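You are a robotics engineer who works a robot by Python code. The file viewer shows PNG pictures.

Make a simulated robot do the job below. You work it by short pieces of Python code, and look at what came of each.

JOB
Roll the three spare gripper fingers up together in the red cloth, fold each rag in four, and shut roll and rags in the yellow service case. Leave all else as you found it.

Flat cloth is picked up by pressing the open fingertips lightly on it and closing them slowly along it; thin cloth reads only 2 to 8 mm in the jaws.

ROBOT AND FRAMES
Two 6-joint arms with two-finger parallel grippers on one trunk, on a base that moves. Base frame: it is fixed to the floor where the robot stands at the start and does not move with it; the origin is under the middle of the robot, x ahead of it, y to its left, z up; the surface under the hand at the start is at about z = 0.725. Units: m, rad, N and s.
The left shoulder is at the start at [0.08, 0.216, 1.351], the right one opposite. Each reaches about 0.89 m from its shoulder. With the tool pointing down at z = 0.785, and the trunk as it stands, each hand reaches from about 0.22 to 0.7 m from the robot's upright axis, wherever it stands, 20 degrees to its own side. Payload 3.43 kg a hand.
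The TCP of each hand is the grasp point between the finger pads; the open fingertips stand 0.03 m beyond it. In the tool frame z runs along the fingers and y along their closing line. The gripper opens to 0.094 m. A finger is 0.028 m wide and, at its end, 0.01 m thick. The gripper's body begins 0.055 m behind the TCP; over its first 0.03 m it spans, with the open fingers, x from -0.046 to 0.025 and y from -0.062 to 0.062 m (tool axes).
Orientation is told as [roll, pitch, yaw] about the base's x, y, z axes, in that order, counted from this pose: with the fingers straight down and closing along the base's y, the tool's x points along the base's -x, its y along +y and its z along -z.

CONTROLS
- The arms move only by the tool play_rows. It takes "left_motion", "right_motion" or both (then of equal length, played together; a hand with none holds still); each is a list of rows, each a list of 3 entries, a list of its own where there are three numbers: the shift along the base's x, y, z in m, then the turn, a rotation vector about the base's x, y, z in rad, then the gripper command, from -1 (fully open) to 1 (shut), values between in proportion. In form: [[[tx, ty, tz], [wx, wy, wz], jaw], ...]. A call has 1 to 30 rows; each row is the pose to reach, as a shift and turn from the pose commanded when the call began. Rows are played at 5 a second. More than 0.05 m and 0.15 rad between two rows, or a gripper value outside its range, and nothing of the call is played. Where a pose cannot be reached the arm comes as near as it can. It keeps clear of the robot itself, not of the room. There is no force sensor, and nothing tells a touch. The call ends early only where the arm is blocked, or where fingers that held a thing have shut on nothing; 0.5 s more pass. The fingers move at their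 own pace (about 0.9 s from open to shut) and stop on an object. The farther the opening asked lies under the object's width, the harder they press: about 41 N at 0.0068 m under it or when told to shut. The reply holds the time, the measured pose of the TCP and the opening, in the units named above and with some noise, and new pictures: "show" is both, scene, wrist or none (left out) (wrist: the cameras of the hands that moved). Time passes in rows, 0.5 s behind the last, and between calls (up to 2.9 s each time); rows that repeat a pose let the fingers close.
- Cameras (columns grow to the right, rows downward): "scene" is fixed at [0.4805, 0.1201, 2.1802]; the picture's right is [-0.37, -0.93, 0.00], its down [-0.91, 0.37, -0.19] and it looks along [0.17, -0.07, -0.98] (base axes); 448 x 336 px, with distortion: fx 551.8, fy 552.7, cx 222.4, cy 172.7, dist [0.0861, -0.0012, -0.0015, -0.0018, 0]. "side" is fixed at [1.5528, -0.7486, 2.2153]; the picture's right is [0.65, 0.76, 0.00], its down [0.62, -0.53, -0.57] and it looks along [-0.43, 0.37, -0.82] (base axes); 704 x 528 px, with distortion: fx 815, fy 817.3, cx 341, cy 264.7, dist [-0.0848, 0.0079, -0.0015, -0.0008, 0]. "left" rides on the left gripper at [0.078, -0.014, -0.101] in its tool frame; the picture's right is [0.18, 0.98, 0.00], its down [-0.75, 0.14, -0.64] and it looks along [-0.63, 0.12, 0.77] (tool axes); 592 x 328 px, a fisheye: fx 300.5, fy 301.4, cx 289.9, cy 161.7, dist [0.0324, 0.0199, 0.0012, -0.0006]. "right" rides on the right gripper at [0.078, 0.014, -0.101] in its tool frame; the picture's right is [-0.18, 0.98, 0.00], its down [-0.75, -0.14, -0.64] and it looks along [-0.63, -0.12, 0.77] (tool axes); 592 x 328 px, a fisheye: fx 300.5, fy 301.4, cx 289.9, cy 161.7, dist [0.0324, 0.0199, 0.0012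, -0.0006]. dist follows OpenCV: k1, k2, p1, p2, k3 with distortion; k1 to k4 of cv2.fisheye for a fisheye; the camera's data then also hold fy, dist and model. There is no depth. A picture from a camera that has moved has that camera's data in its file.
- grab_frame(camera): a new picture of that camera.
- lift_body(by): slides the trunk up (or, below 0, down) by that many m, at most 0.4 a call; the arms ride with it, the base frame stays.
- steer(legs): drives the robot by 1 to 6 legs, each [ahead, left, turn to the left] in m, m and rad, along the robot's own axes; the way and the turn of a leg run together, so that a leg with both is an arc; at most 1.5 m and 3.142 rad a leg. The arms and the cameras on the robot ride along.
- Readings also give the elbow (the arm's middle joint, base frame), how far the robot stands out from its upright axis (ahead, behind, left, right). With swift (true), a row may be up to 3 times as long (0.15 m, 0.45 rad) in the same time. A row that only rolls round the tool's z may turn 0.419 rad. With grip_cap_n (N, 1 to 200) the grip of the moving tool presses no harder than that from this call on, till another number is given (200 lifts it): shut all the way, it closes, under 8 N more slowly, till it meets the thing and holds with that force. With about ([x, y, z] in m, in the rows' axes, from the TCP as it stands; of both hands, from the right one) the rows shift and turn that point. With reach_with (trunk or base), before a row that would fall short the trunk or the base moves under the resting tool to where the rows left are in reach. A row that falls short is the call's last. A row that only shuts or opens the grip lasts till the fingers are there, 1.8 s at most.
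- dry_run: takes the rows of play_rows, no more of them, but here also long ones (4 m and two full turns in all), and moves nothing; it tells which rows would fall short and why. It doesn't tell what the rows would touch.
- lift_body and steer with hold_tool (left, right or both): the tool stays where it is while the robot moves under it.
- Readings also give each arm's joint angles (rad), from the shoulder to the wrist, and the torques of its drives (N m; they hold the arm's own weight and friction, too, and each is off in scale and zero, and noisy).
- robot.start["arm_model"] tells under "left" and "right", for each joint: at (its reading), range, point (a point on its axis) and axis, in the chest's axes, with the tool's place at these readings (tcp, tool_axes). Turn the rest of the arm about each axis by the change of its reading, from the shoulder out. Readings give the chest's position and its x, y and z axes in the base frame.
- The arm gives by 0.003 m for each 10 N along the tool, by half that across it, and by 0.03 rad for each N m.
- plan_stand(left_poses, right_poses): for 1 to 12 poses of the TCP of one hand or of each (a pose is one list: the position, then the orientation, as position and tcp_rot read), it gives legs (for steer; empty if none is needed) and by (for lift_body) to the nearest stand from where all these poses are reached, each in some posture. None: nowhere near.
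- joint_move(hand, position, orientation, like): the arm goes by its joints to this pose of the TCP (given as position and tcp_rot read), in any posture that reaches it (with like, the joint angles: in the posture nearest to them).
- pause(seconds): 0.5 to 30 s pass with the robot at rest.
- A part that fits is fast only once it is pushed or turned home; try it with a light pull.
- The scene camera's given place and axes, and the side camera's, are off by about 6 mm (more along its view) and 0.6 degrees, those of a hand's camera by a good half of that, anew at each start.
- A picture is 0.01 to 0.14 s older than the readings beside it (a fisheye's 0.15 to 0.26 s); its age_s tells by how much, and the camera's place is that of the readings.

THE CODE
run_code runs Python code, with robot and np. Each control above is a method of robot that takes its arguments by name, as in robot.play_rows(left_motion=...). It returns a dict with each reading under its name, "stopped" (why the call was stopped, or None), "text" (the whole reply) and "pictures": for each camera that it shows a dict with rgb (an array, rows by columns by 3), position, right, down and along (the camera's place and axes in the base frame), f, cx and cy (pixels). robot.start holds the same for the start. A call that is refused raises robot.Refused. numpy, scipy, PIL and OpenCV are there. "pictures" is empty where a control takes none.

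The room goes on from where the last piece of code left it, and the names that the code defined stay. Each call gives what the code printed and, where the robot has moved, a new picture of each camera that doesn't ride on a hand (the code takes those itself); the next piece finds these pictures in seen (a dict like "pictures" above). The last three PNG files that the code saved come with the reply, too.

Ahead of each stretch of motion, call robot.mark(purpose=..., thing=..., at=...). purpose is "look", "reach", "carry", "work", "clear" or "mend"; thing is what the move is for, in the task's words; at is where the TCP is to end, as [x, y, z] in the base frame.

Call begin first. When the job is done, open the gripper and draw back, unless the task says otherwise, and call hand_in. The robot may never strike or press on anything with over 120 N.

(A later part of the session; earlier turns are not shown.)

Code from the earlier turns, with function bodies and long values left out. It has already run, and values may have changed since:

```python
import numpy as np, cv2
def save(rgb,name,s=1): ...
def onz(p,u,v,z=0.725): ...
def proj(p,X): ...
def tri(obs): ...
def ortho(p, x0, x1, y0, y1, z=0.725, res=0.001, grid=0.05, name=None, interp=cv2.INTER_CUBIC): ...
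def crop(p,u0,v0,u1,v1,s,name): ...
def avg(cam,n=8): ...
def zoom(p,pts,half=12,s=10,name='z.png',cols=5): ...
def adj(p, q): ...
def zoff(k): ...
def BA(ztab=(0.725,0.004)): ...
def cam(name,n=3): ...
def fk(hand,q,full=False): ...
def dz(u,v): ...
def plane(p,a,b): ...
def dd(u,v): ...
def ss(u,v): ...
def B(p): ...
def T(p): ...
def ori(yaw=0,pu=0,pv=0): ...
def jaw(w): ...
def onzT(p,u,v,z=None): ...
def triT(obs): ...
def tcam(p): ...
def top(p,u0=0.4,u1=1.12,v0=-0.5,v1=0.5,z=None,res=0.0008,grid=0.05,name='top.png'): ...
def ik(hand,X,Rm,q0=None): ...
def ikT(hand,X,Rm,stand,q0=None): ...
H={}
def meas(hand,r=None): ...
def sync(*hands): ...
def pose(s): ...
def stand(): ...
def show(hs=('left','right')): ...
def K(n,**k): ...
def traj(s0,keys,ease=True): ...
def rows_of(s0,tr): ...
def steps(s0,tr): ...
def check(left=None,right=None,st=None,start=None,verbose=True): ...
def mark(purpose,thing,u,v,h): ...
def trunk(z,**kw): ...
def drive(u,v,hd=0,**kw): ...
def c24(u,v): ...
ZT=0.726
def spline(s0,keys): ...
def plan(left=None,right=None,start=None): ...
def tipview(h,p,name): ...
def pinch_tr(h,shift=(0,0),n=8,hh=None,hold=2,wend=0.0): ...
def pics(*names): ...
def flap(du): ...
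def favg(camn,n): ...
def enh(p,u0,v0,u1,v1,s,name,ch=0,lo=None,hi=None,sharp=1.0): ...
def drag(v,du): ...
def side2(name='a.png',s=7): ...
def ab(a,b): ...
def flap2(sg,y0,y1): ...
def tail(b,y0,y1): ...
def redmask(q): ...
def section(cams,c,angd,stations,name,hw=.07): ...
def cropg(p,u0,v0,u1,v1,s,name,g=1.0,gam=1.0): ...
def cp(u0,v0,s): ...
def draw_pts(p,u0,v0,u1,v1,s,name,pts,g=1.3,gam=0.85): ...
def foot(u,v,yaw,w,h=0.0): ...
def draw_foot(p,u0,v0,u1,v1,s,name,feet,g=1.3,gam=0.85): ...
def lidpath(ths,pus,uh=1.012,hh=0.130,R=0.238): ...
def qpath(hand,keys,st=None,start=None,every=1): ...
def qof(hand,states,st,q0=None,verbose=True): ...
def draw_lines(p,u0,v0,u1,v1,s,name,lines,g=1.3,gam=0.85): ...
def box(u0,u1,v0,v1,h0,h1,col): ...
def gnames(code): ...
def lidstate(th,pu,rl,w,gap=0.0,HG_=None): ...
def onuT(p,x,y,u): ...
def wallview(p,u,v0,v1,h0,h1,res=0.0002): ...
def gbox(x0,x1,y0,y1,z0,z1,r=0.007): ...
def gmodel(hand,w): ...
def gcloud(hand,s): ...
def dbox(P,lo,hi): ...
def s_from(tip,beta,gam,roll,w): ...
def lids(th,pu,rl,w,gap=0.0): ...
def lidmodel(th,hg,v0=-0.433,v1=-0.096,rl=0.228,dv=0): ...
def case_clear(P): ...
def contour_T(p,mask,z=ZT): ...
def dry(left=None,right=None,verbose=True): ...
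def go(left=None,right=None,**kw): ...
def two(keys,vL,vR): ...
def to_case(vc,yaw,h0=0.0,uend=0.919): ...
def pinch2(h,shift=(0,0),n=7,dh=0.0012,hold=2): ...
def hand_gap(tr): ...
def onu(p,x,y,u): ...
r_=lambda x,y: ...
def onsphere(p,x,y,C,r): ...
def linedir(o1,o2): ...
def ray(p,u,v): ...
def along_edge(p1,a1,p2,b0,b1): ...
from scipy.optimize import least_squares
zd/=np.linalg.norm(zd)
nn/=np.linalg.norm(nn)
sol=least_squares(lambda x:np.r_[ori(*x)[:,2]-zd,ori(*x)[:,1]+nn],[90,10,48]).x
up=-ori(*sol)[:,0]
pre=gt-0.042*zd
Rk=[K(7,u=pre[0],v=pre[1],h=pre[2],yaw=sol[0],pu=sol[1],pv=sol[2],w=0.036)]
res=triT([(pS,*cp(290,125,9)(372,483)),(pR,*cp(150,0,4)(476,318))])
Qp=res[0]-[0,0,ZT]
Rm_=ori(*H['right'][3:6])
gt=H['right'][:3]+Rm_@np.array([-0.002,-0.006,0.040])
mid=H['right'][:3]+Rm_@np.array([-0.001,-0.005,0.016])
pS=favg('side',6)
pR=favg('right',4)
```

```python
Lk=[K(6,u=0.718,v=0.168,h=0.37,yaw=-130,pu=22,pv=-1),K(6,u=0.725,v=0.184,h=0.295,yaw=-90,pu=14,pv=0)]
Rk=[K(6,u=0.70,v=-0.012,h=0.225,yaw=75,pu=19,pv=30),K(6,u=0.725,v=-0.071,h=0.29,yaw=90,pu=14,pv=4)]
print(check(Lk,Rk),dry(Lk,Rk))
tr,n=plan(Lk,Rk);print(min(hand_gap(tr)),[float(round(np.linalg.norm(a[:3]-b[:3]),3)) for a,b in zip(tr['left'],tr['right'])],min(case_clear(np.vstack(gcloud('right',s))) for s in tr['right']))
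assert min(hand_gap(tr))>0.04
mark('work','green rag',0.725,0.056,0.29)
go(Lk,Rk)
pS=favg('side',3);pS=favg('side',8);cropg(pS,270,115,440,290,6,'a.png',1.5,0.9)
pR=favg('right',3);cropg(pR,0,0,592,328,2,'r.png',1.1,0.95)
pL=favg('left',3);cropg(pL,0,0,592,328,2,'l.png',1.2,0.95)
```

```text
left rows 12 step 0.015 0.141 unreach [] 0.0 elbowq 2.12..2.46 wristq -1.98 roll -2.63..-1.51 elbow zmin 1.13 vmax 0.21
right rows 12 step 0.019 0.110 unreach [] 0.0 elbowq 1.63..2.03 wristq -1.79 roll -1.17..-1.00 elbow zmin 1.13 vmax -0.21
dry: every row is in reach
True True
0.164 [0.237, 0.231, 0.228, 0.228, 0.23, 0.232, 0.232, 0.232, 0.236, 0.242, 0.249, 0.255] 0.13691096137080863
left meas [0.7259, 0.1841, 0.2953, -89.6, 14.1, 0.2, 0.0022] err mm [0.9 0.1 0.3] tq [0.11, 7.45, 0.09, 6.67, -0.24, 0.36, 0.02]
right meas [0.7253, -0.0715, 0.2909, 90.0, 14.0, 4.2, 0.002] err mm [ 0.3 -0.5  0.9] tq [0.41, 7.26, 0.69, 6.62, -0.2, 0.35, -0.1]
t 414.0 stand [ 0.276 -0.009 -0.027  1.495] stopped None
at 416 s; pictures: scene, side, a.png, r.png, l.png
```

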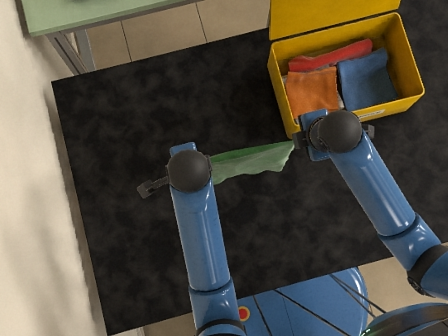

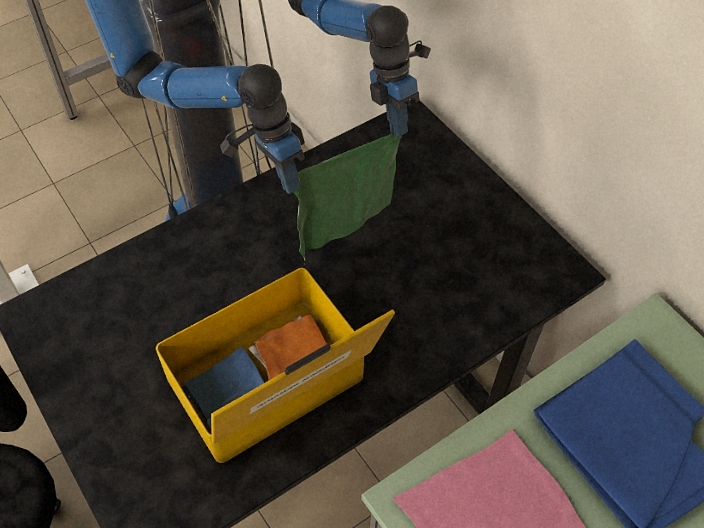

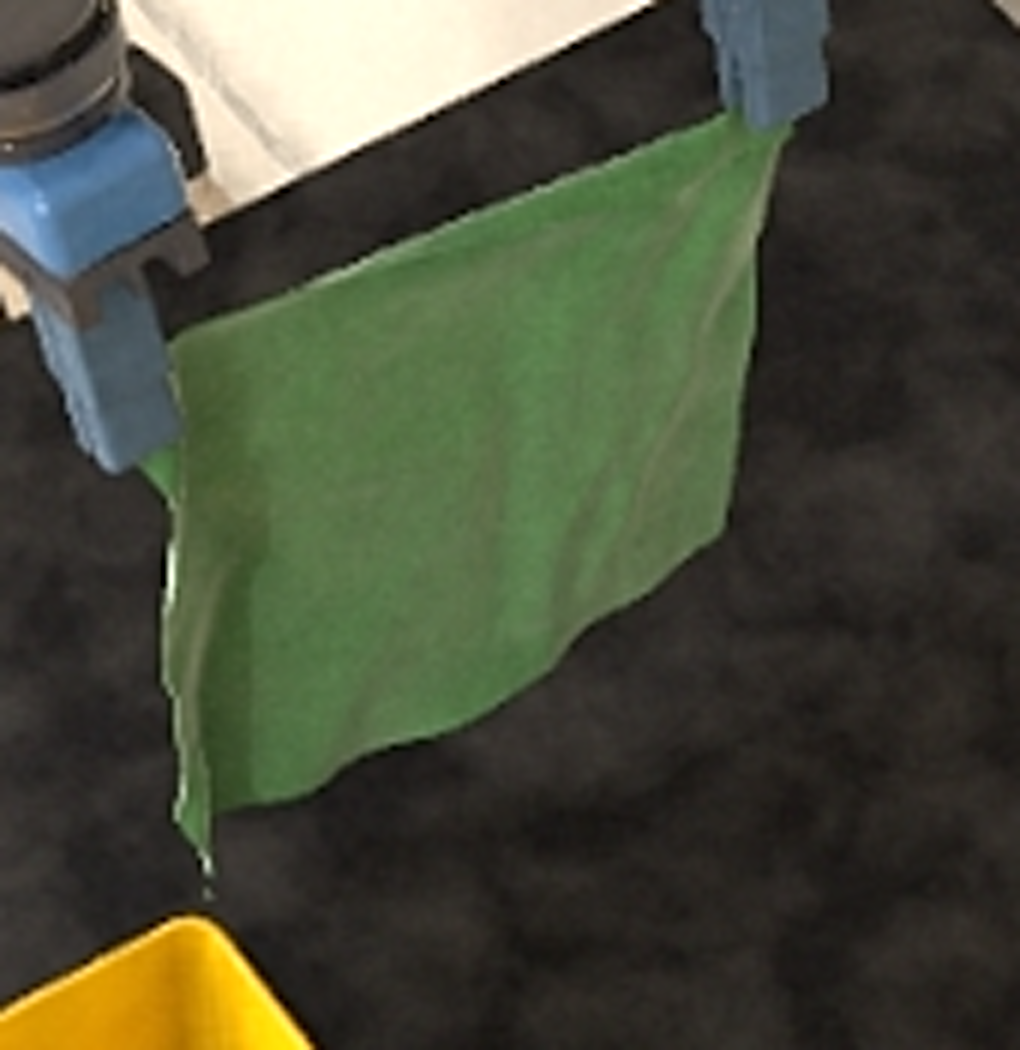

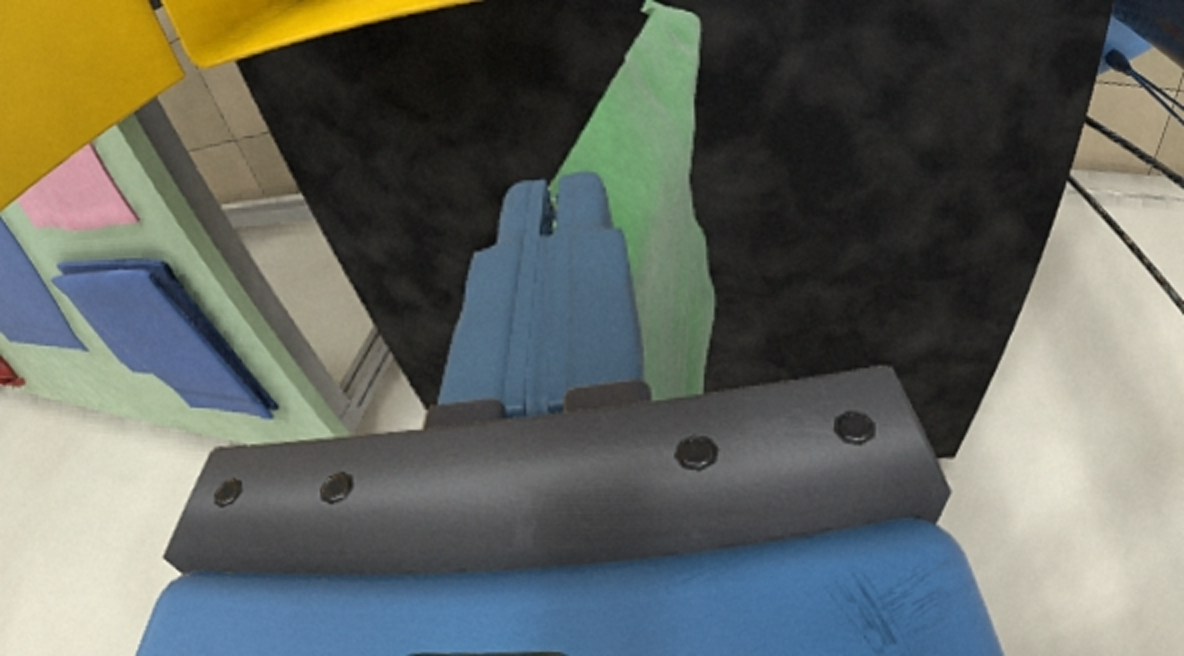

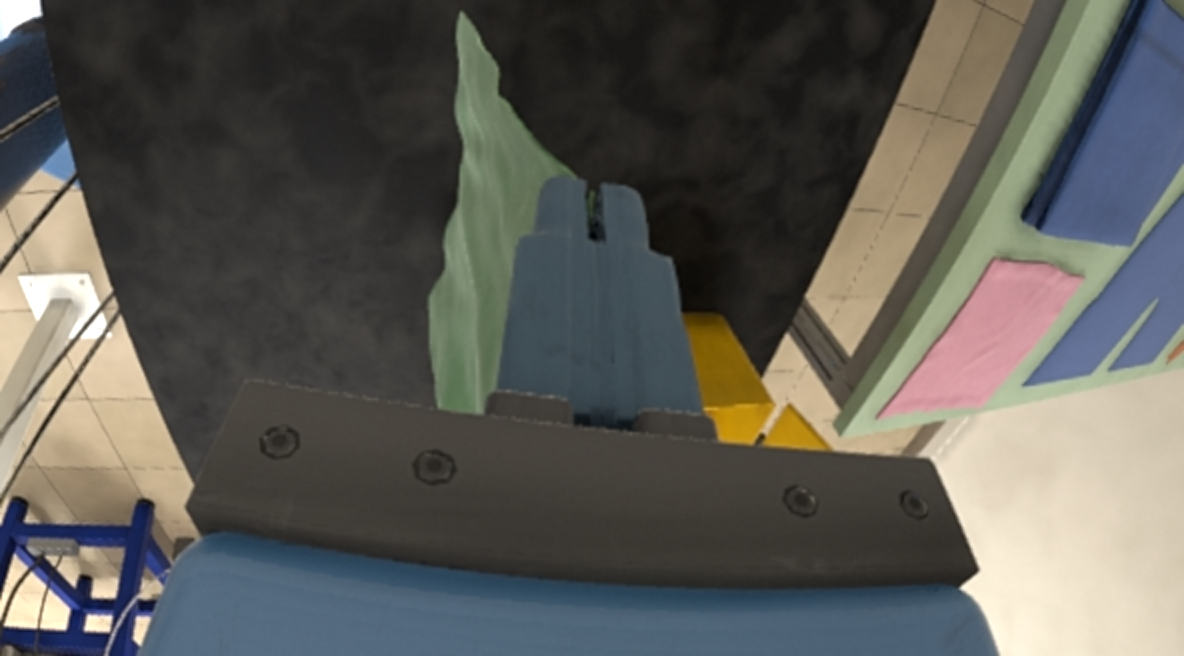

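```python
keys=[(2,dict(u=0.738,h=0.285,pu=14,L=dict(h=0.288))),(1,dict(u=0.73,h=0.27,pu=13)),(2,dict(u=0.70,h=0.245,pu=12)),(3,dict(u=0.638,h=0.188,pu=9)),(3,dict(u=0.578,h=0.13,pu=5))]
Lk,Rk=two(keys,0.186,-0.073)
print(check(Lk,Rk),dry(Lk,Rk))
mark('work','green rag',0.578,0.056,0.13)
go(Lk,Rk)
pS=favg('side',8);cropg(pS,240,140,430,290,6,'a.png',1.5,0.9)
pC=favg('scene',10);top(pC,0.45,0.8,-0.15,0.3,z=ZT+0.001,res=0.00045,grid=0.025,name='top.png')
```

```text
left rows 11 step 0.031 0.027 unreach [] 0.0 elbowq 1.92..2.10 wristq -1.81 roll -1.51..-1.47 elbow zmin 1.13 vmax 0.22
right rows 11 step 0.031 0.027 unreach [] 0.0 elbowq 1.84..2.00 wristq -1.78 roll -1.19..-0.98 elbow zmin 1.13 vmax -0.21
dry: every row is in reach
True True
left meas [0.5784, 0.1862, 0.1303, -90.1, 4.9, -0.1, 0.0022] err mm [0.4 0.2 0.3] tq [-0.24, 0.84, 0.22, 7.29, -0.23, 0.05, 0.08]
right meas [0.5784, -0.0735, 0.13, 89.9, 5.1, 4.3, 0.002] err mm [ 0.4 -0.5  0. ] tq [-0.19, 1.73, 0.8, 6.96, -0.23, -0.09, -0.1]
t 418.2 stand [ 0.275 -0.009 -0.027  1.495] stopped None
at 418 s; pictures: scene, side, a.png, top.png
```

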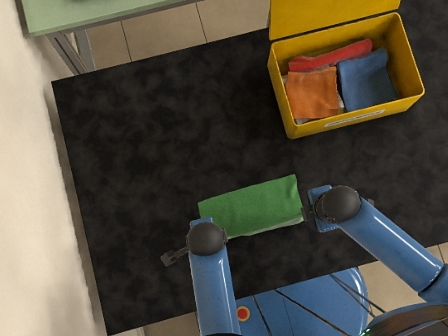

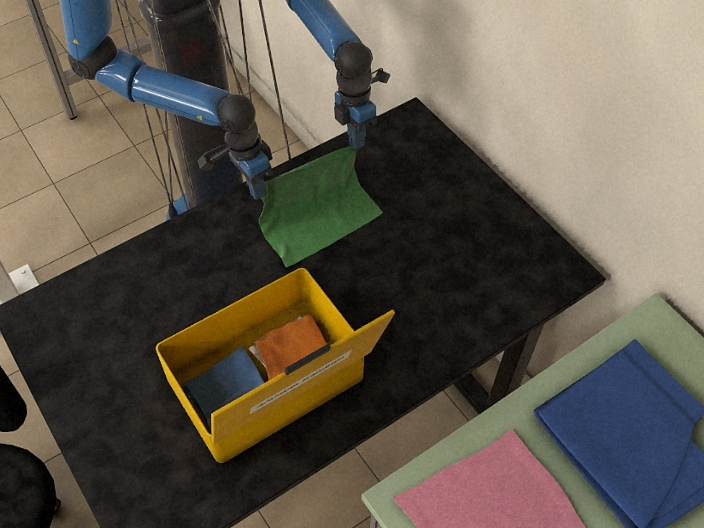

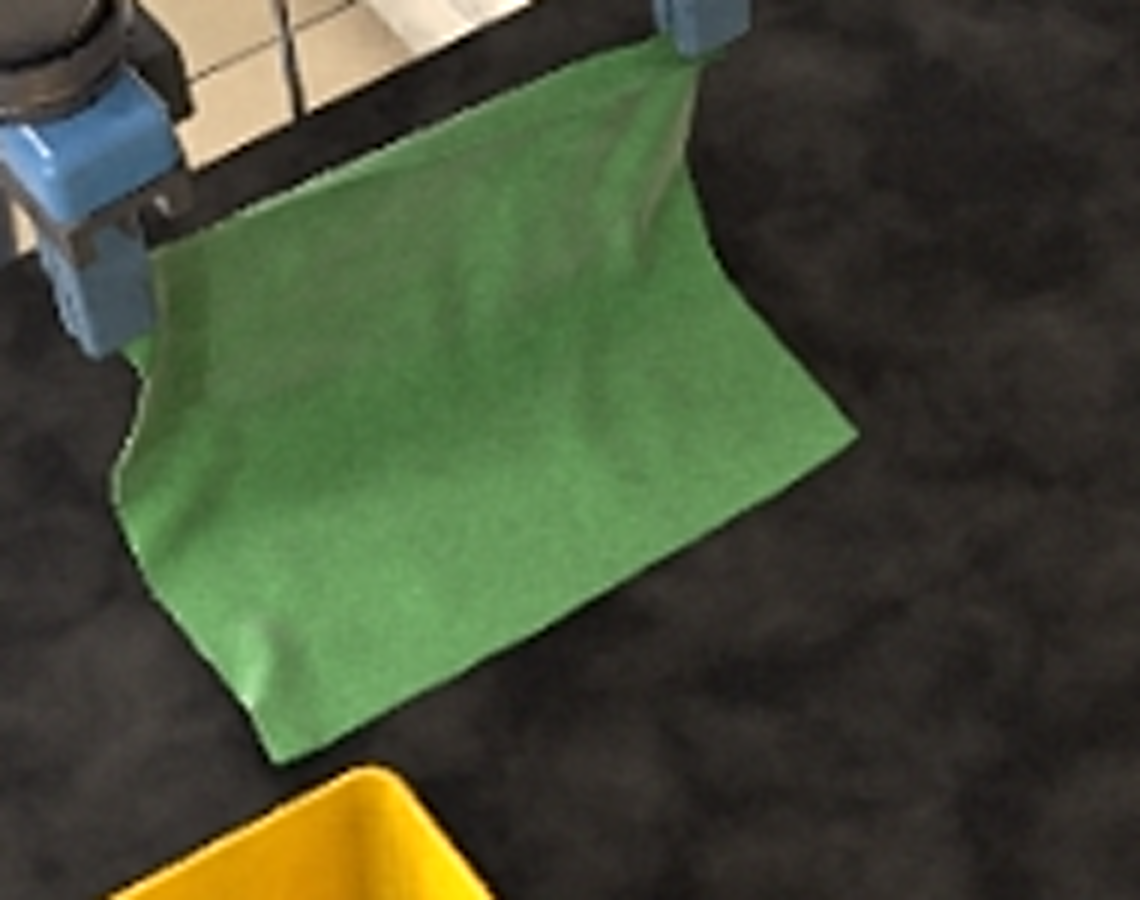

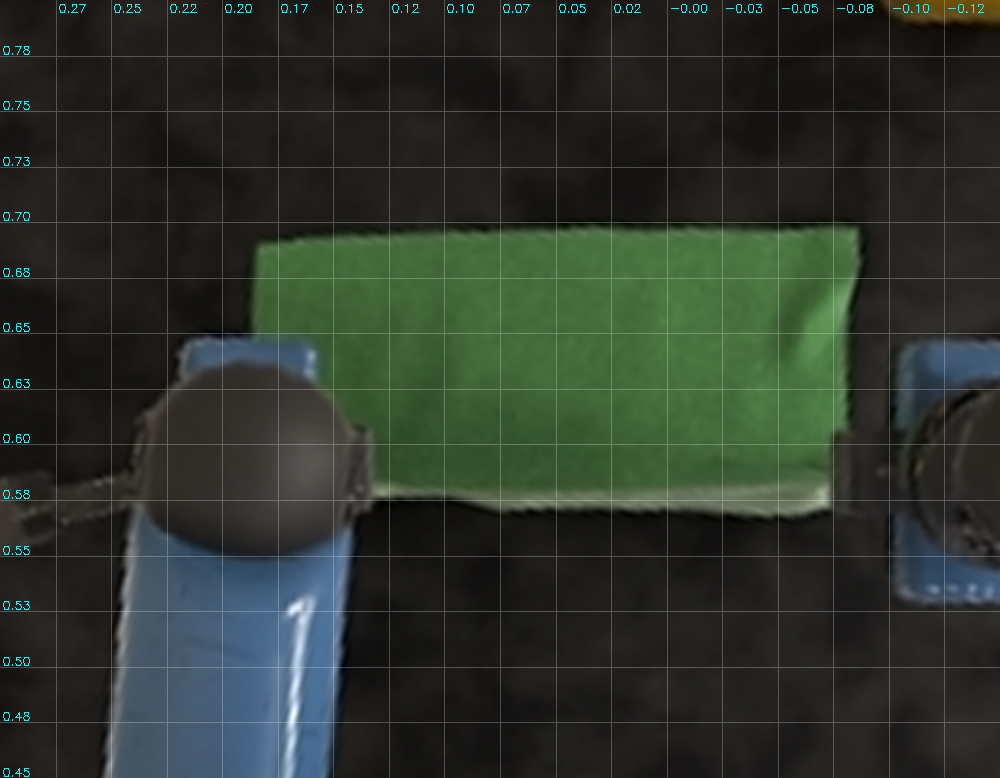

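```python
c=cp(240,140,6);print(onzT(pS,*c(278,766),ZT+0.001),onzT(pS,*c(860,435),ZT+0.001))
keys=[(1,dict(u=0.568,h=0.11,pu=4,L=dict(u=0.563,h=0.105))),(2,dict(u=0.59,h=0.085,pu=3,L=dict(u=0.578,h=0.078))),(2,dict(u=0.63,h=0.052,pu=1,L=dict(u=0.61,h=0.048))),(2,dict(u=0.664,h=0.022,pu=0,L=dict(u=0.64,h=0.02),R=dict(pv=0)))]
Lk,Rk=two(keys,0.182,-0.075)
print(check(Lk,Rk),dry(Lk,Rk))
mark('work','green rag',0.66,0.054,0.02)
go(Lk,Rk)
pS=favg('side',8);cropg(pS,240,160,430,290,6,'a.png',1.5,0.9)
pR=favg('right',3);cropg(pR,0,0,592,328,2,'r.png',1.1,0.95)
pL=favg('left',3);cropg(pL,0,0,592,328,2,'l.png',1.2,0.95)
```

```text
[ 0.69310183 -0.08392253  0.727     ] [0.68785504 0.1868047  0.727     ]
left rows 7 step 0.029 0.017 unreach [] 0.0 elbowq 1.29..1.85 wristq -1.35 roll -1.49..-1.44 elbow zmin 1.13 vmax 0.22
right rows 7 step 0.027 0.039 unreach [] 0.0 elbowq 1.12..1.78 wristq -1.37 roll -1.13..-0.98 elbow zmin 1.13 vmax -0.20
dry: every row is in reach
True True
left meas [0.6413, 0.1824, 0.0203, -89.9, 0.2, 0.2, 0.0022] err mm [1.3 0.4 0.3] tq [0.51, 6.4, 0.11, 5.91, 0.02, -0.16, -0.03]
right meas [0.6648, -0.0754, 0.0223, 90.1, 0.2, -0.2, 0.002] err mm [ 0.8 -0.4  0.3] tq [-0.11, 7.34, 0.72, 6.1, -0.23, -0.2, -0.09]
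t 420.2 stand [ 0.277 -0.009 -0.027  1.495] stopped None
at 420 s; pictures: scene, side, a.png, r.png, l.png
```

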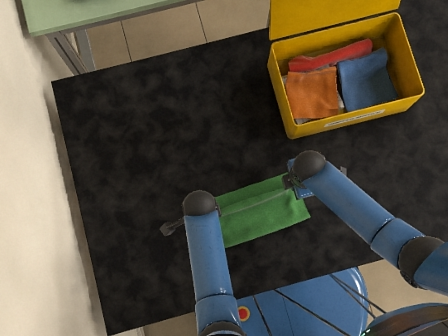

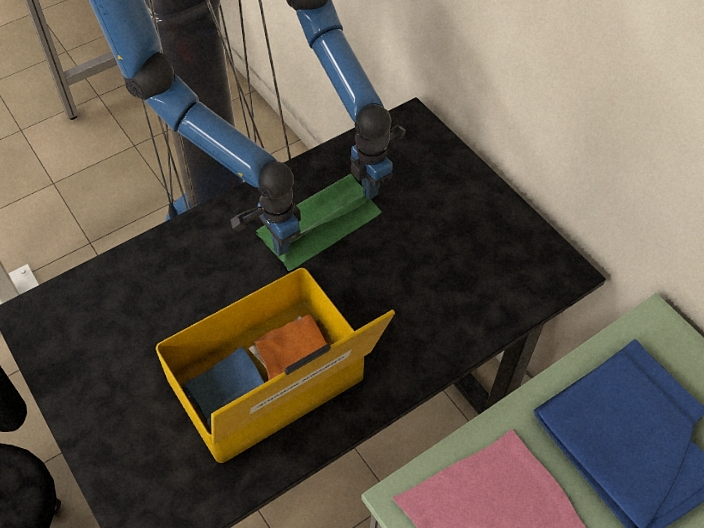

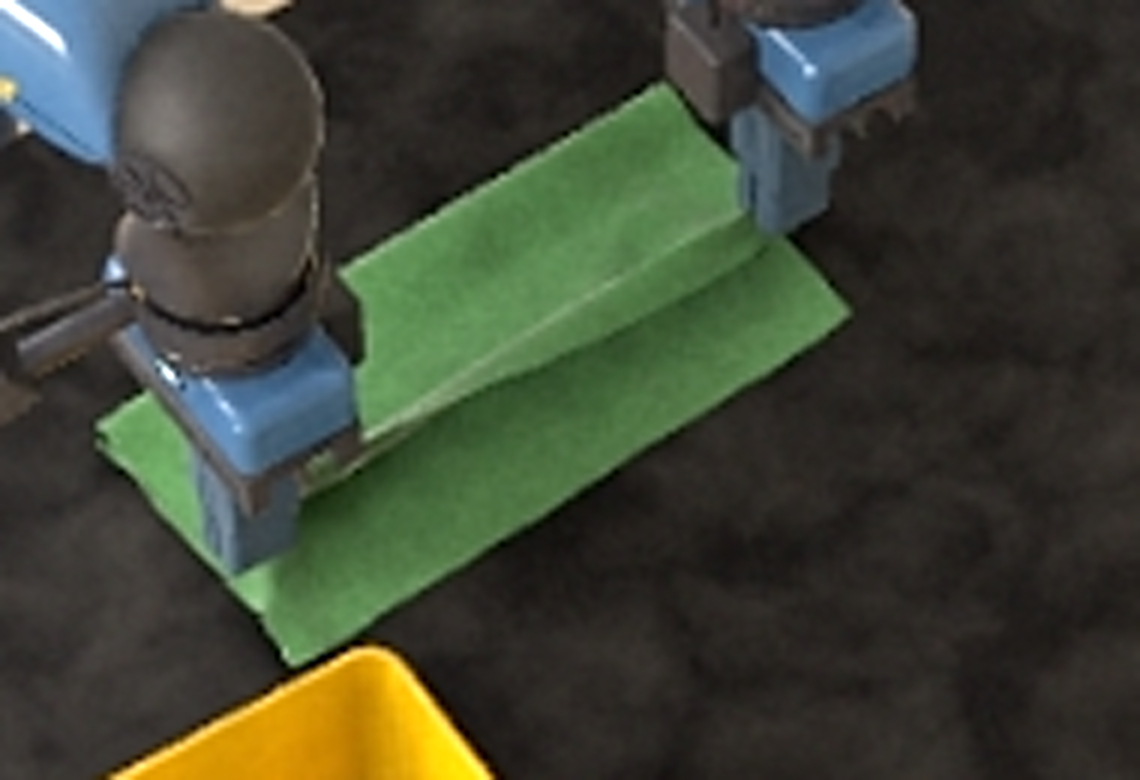

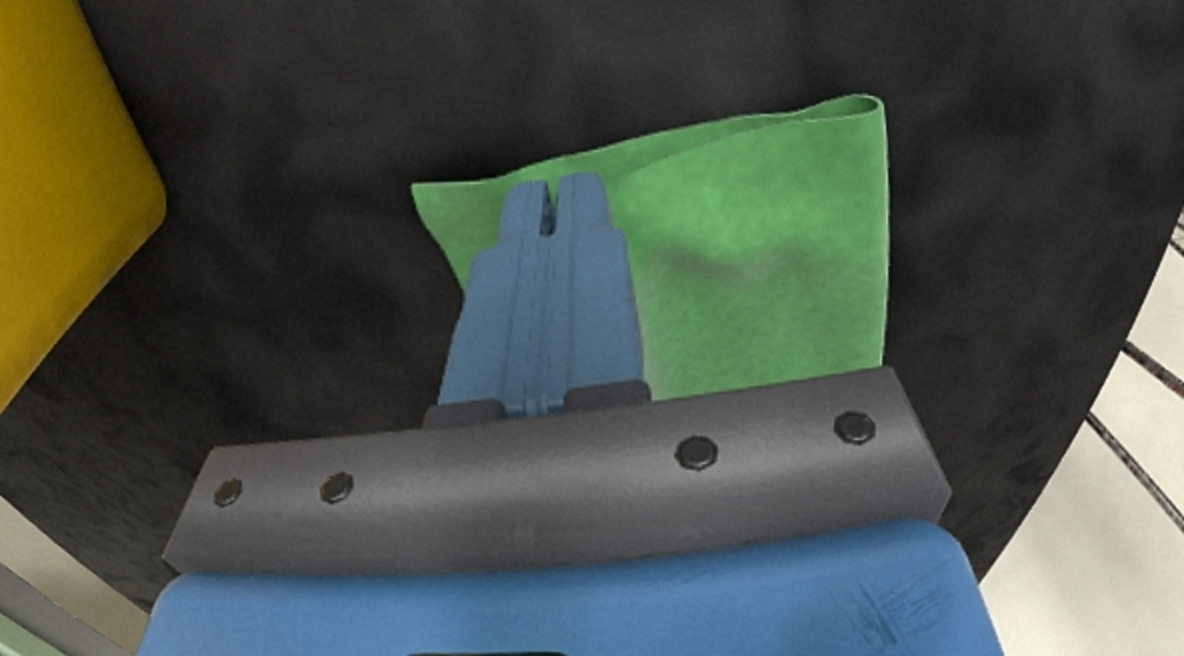

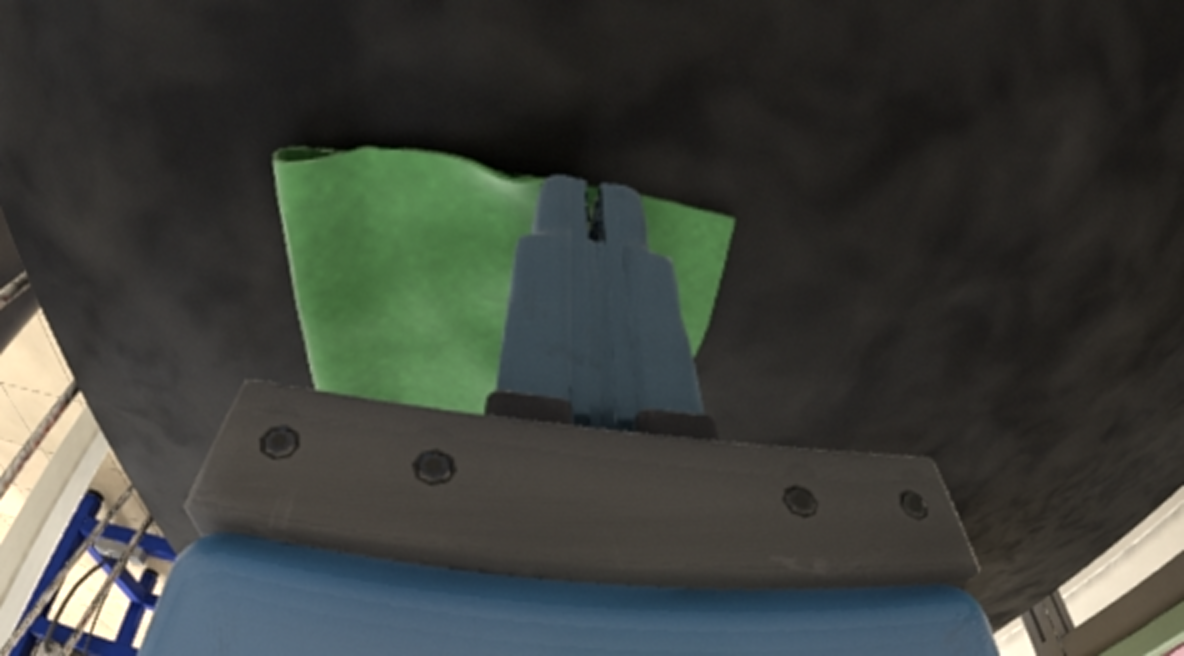

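```python
print('R corner',onzT(pR,*r_(412,184),ZT+0.001),'R fold',onzT(pR,*r_(884,103),ZT+0.005))
print('L corner',onzT(pL,*r_(735,218),ZT+0.001),'L fold',onzT(pL,*r_(273,155),ZT+0.005))
c=cp(240,160,6);print([np.round(onzT(pS,*c(*xy),ZT+z),4) for xy,z in [((292,668),0.001),((852,312),0.001),((95,432),0.005),((665,83),0.008)]])
```

```text
R corner [ 0.70818072 -0.08433219  0.727     ] R fold [ 0.56966324 -0.08863169  0.731     ]
L corner [0.68827482 0.18059525 0.727     ] L fold [0.54990733 0.18110706 0.731     ]
[array([ 0.7044, -0.0849,  0.727 ]), array([0.6849, 0.1851, 0.727 ]), array([ 0.5719, -0.0901,  0.731 ]), array([0.5517, 0.1887, 0.734 ])]
at 420 s; pictures: none, as the robot has not moved
```

```python
Lk=[K(2,u=0.651,v=0.178,h=0.007),K(1,u=0.652,h=0.003),K(3,u=0.663,w=0.026)]
Rk=[K(2,u=0.683,v=-0.075,h=0.008),K(1,u=0.685,h=0.004),K(3,u=0.696,w=0.026)]
print(check(Lk,Rk),dry(Lk,Rk))
tr,n=plan(Lk,Rk);print(min(case_clear(np.vstack(gcloud('right',s))) for s in tr['right']))
go(Lk,Rk)
pS=favg('side',8);cropg(pS,240,160,430,290,6,'a.png',1.5,0.9)
pR=favg('right',3);cropg(pR,0,0,592,328,2,'r.png',1.1,0.95)
pL=favg('left',3);cropg(pL,0,0,592,328,2,'l.png',1.2,0.95)
```

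```text
left rows 6 step 0.009 0.000 unreach [] 0.0 elbowq 1.13..1.25 wristq -1.18 roll -1.48..-1.47 elbow zmin 1.13 vmax 0.21
right rows 6 step 0.012 0.000 unreach [] 0.0 elbowq 0.88..1.05 wristq -1.15 roll -1.16..-1.13 elbow zmin 1.14 vmax -0.18
dry: every row is in reach
True True
0.03700000000000003
left meas [0.6636, 0.1779, 0.0038, -89.9, 0.1, 0.2, 0.0262] err mm [ 0.6 -0.1  0.8] tq [-0.04, 6.76, -0.05, 5.93, -0.07, 0.0, 0.02]
right meas [0.6962, -0.0749, 0.0043, 90.1, 0.0, -0.1, 0.026] err mm [0.2 0.1 0.3] tq [-0.02, 9.84, 0.71, 5.66, -0.23, -0.05, -0.08]
t 422.1 stand [ 0.275 -0.009 -0.027  1.495] stopped None
at 422 s; pictures: scene, side, a.png, r.png, l.png
```

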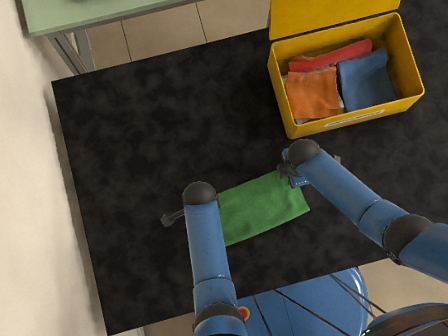

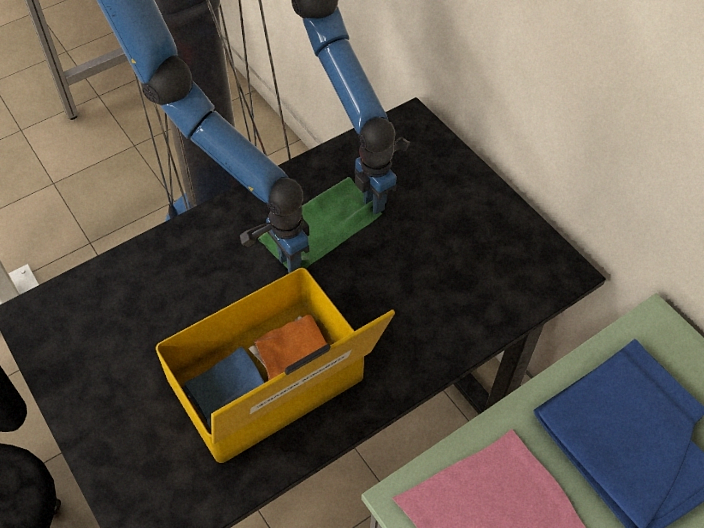

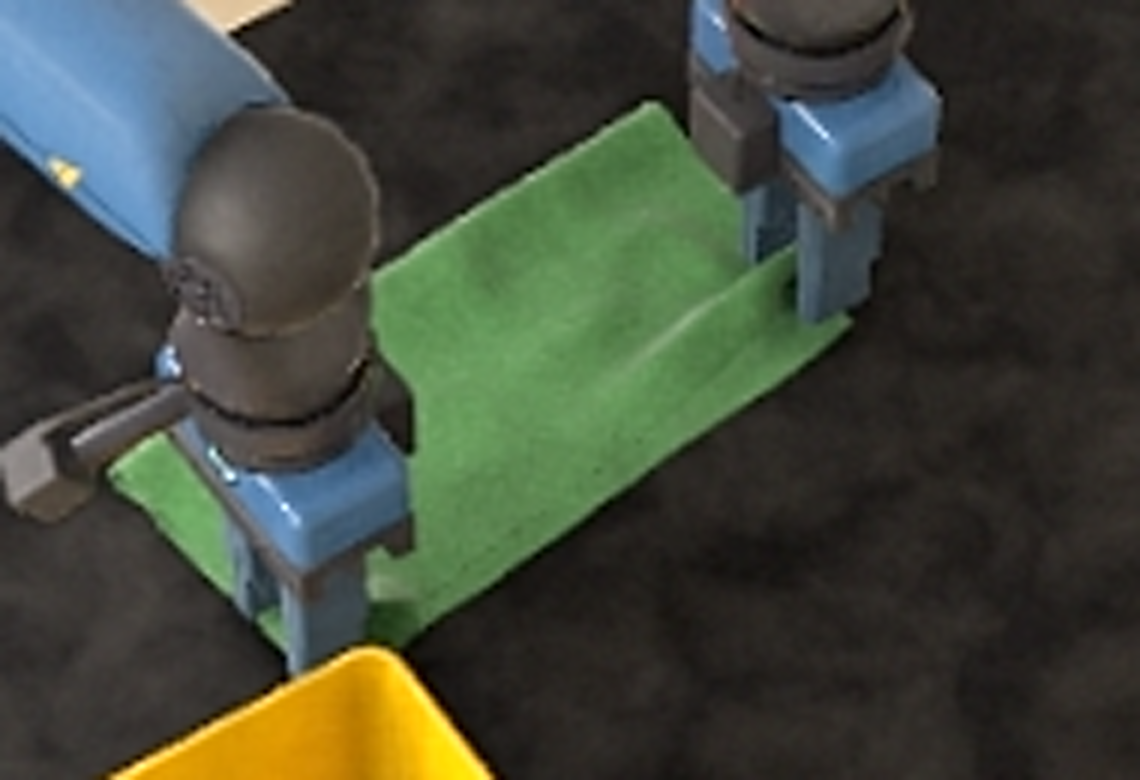

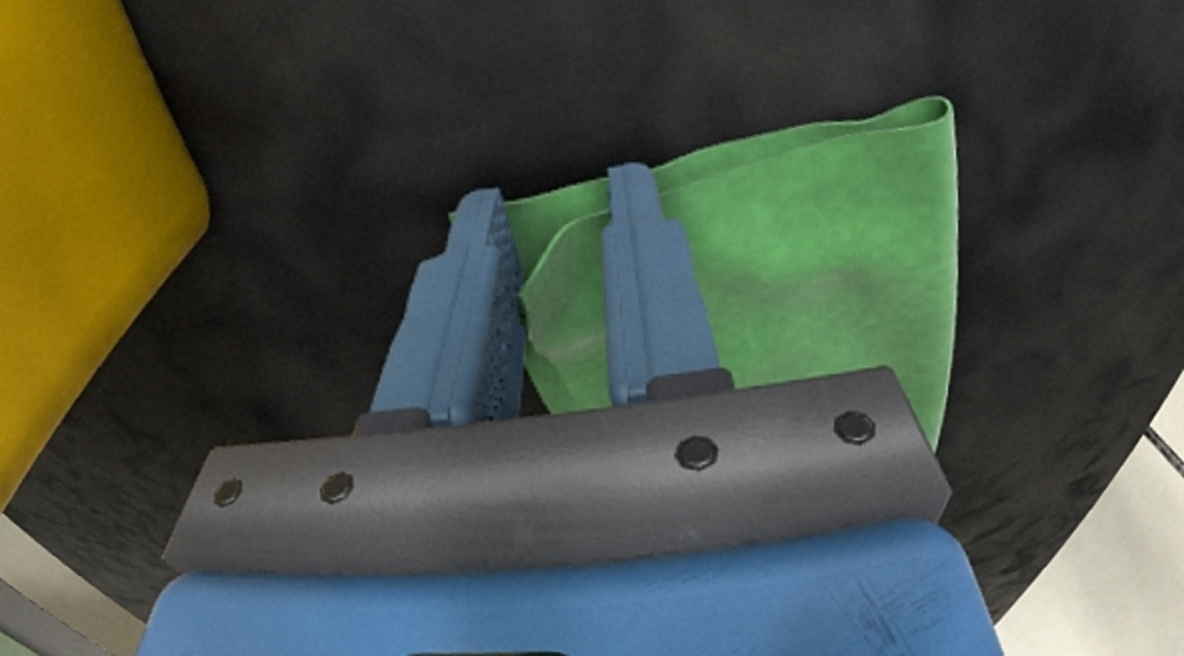

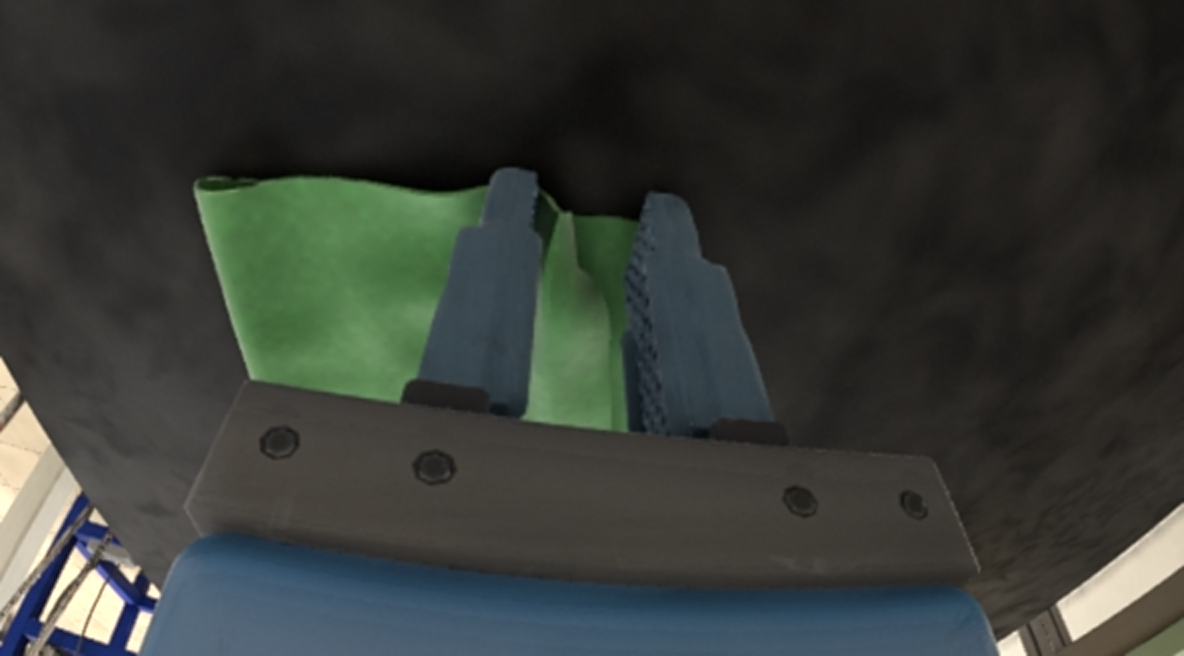

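```python
Lk=[K(3,u=0.692,h=0.003),K(2,u=0.70,v=0.195,h=0.035),K(10,u=0.66,v=0.32,h=0.17,yaw=-40,pu=8)]
Rk=[K(3,u=0.711,h=0.004),K(2,u=0.708,v=-0.068,h=0.035,yaw=82),K(8,u=0.637,v=0.04,h=0.035,yaw=17,w=0.038),K(2,u=0.632,v=0.048,h=0.016,yaw=4)]
print(check(Lk,Rk),dry(Lk,Rk))
tr,n=plan(Lk,Rk);cl=min(case_clear(np.vstack(gcloud('right',s))) for s in tr['right']);print(cl,min(hand_gap(tr)))
assert cl>0.015
mark('reach','green rag',0.632,0.048,0.016)
go(Lk,Rk)
pS=favg('side',8);draw_foot(pS,240,160,430,290,6,'a.png',[(0.632,0.048,4,0.038,0.003)],1.5,0.9)
pR=favg('right',4);cropg(pR,0,0,592,328,2,'r.png',1.1,0.95)
pC=favg('scene',10);top(pC,0.5,0.8,-0.15,0.3,z=ZT+0.003,res=0.00045,grid=0.025,name='top.png')
```

```text
left rows 17 step 0.020 0.109 unreach [] 0.0 elbowq 1.03..1.85 wristq -1.55 roll -1.55..-1.09 elbow zmin 1.13 vmax 0.21
right rows 17 step 0.020 0.142 unreach [] 0.0 elbowq 0.80..1.03 wristq -1.21 roll -1.17..0.71 elbow zmin 1.14 vmax -0.14
dry: every row is in reach
True True
0.0224640749033177 0.156
left meas [0.66, 0.3201, 0.1702, -39.7, 8.0, 0.1, 0.0262] err mm [-0.   0.1  0.2] tq [-0.55, 5.67, 0.03, 6.77, -0.09, 0.05, 0.06]
right meas [0.6328, 0.0475, 0.0163, 3.8, 0.2, -0.2, 0.037] err mm [ 0.8 -0.5  0.3] tq [-0.15, 10.6, 0.69, 5.12, -0.09, 0.03, -0.13]
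t 426.0 stand [ 0.276 -0.009 -0.027  1.495] stopped None
at 426 s; pictures: scene, side, a.png, r.png, top.png
```

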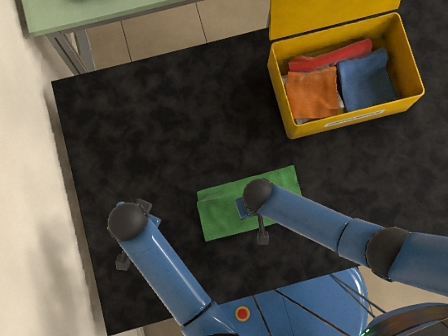

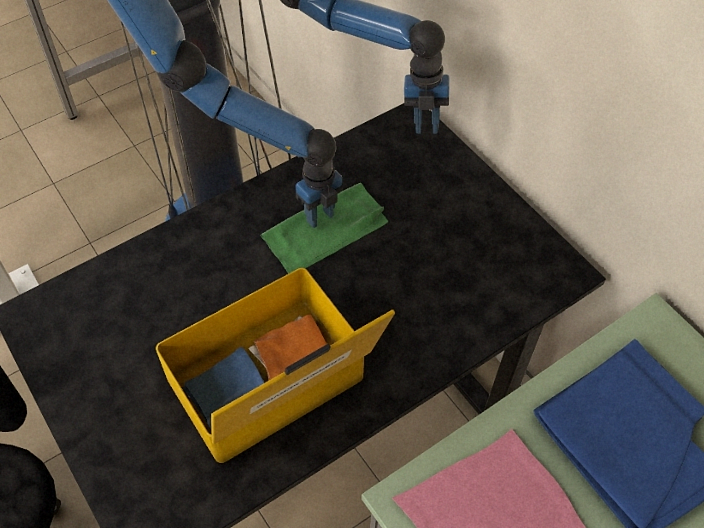

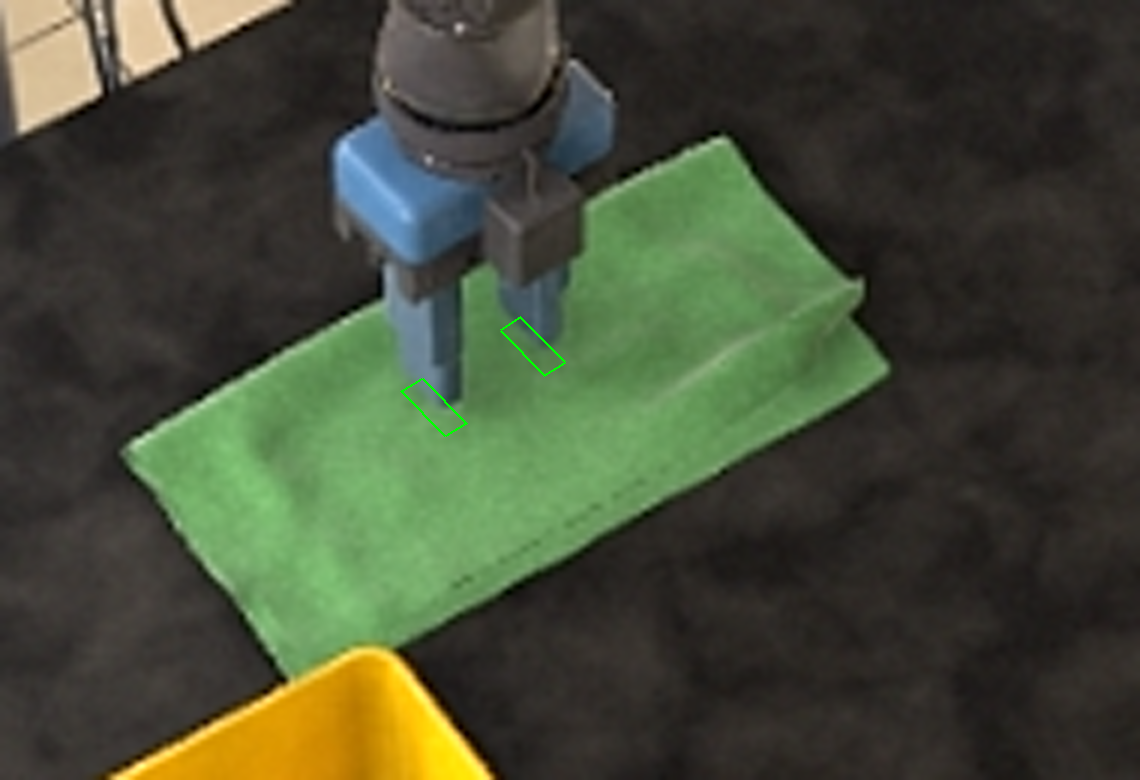

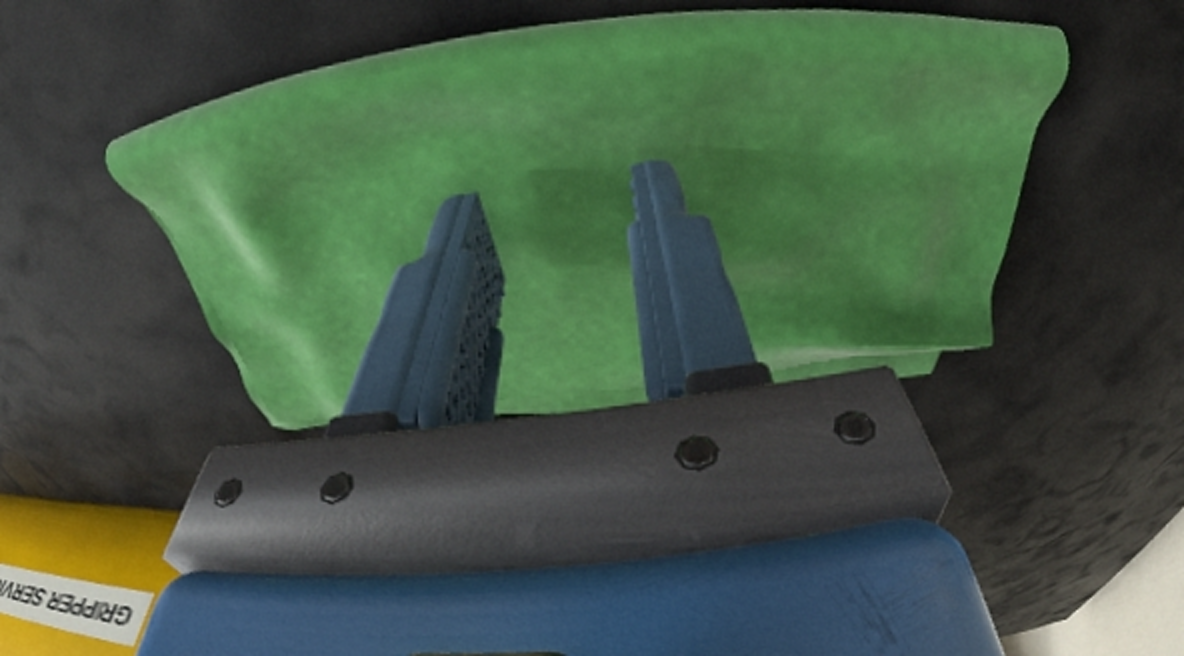

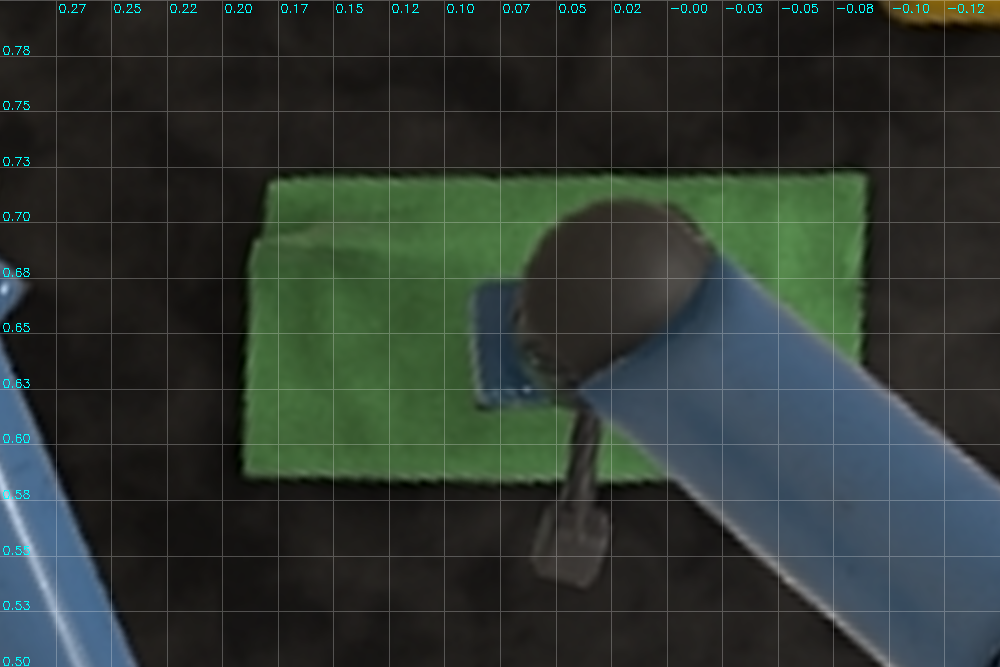

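```python
P=[onzT(pR,*r_(*xy),ZT+0.002) for xy in [(200,310),(270,425),(1012,215),(933,374)]];print(np.round(P,4))
Rk=[K(2,u=0.651,v=0.048,h=0.006,yaw=0,w=0.038),K(2,h=-0.0046)]
print(check(None,Rk),dry(None,Rk))
mark('reach','green rag',0.651,0.049,-0.004)
go(None,Rk)
go(None,[K(6,w=0.0,h=-0.0042)])
pR=favg('right',2);cropg(pR,0,0,592,328,2,'r.png',1.1,0.9)
pS=favg('side',4);cropg(pS,240,160,430,290,6,'a.png',1.5,0.9)
```

```text
[[ 0.6576 -0.0907  0.728 ]
 [ 0.721  -0.0921  0.728 ]
 [ 0.6513  0.1938  0.728 ]
 [ 0.7235  0.1822  0.728 ]]
right rows 4 step 0.012 0.040 unreach [] 0.0 elbowq 0.59..0.80 wristq -1.07 roll 0.73..0.74 elbow zmin 1.16 vmax -0.11
dry: every row is in reach
True True
right meas [0.653, 0.0491, 0.0011, 0.2, 0.3, 0.0, 0.037] err mm [2.  1.1 5.7] tq [-0.16, 6.55, 0.73, 2.12, -0.09, 0.48, -0.09]
t 427.3 stand [ 0.274 -0.01  -0.033  1.495] stopped None
right meas [0.6535, 0.0498, 0.0012, -0.0, 0.4, 0.3, 0.0075] err mm [2.5 1.8 5.4] tq [-0.03, 6.26, 0.79, 1.54, -0.08, -0.09, -0.09]
t 429.4 stand [ 0.274 -0.009 -0.027  1.495] stopped None
at 429 s; pictures: scene, side, r.png, a.png
```

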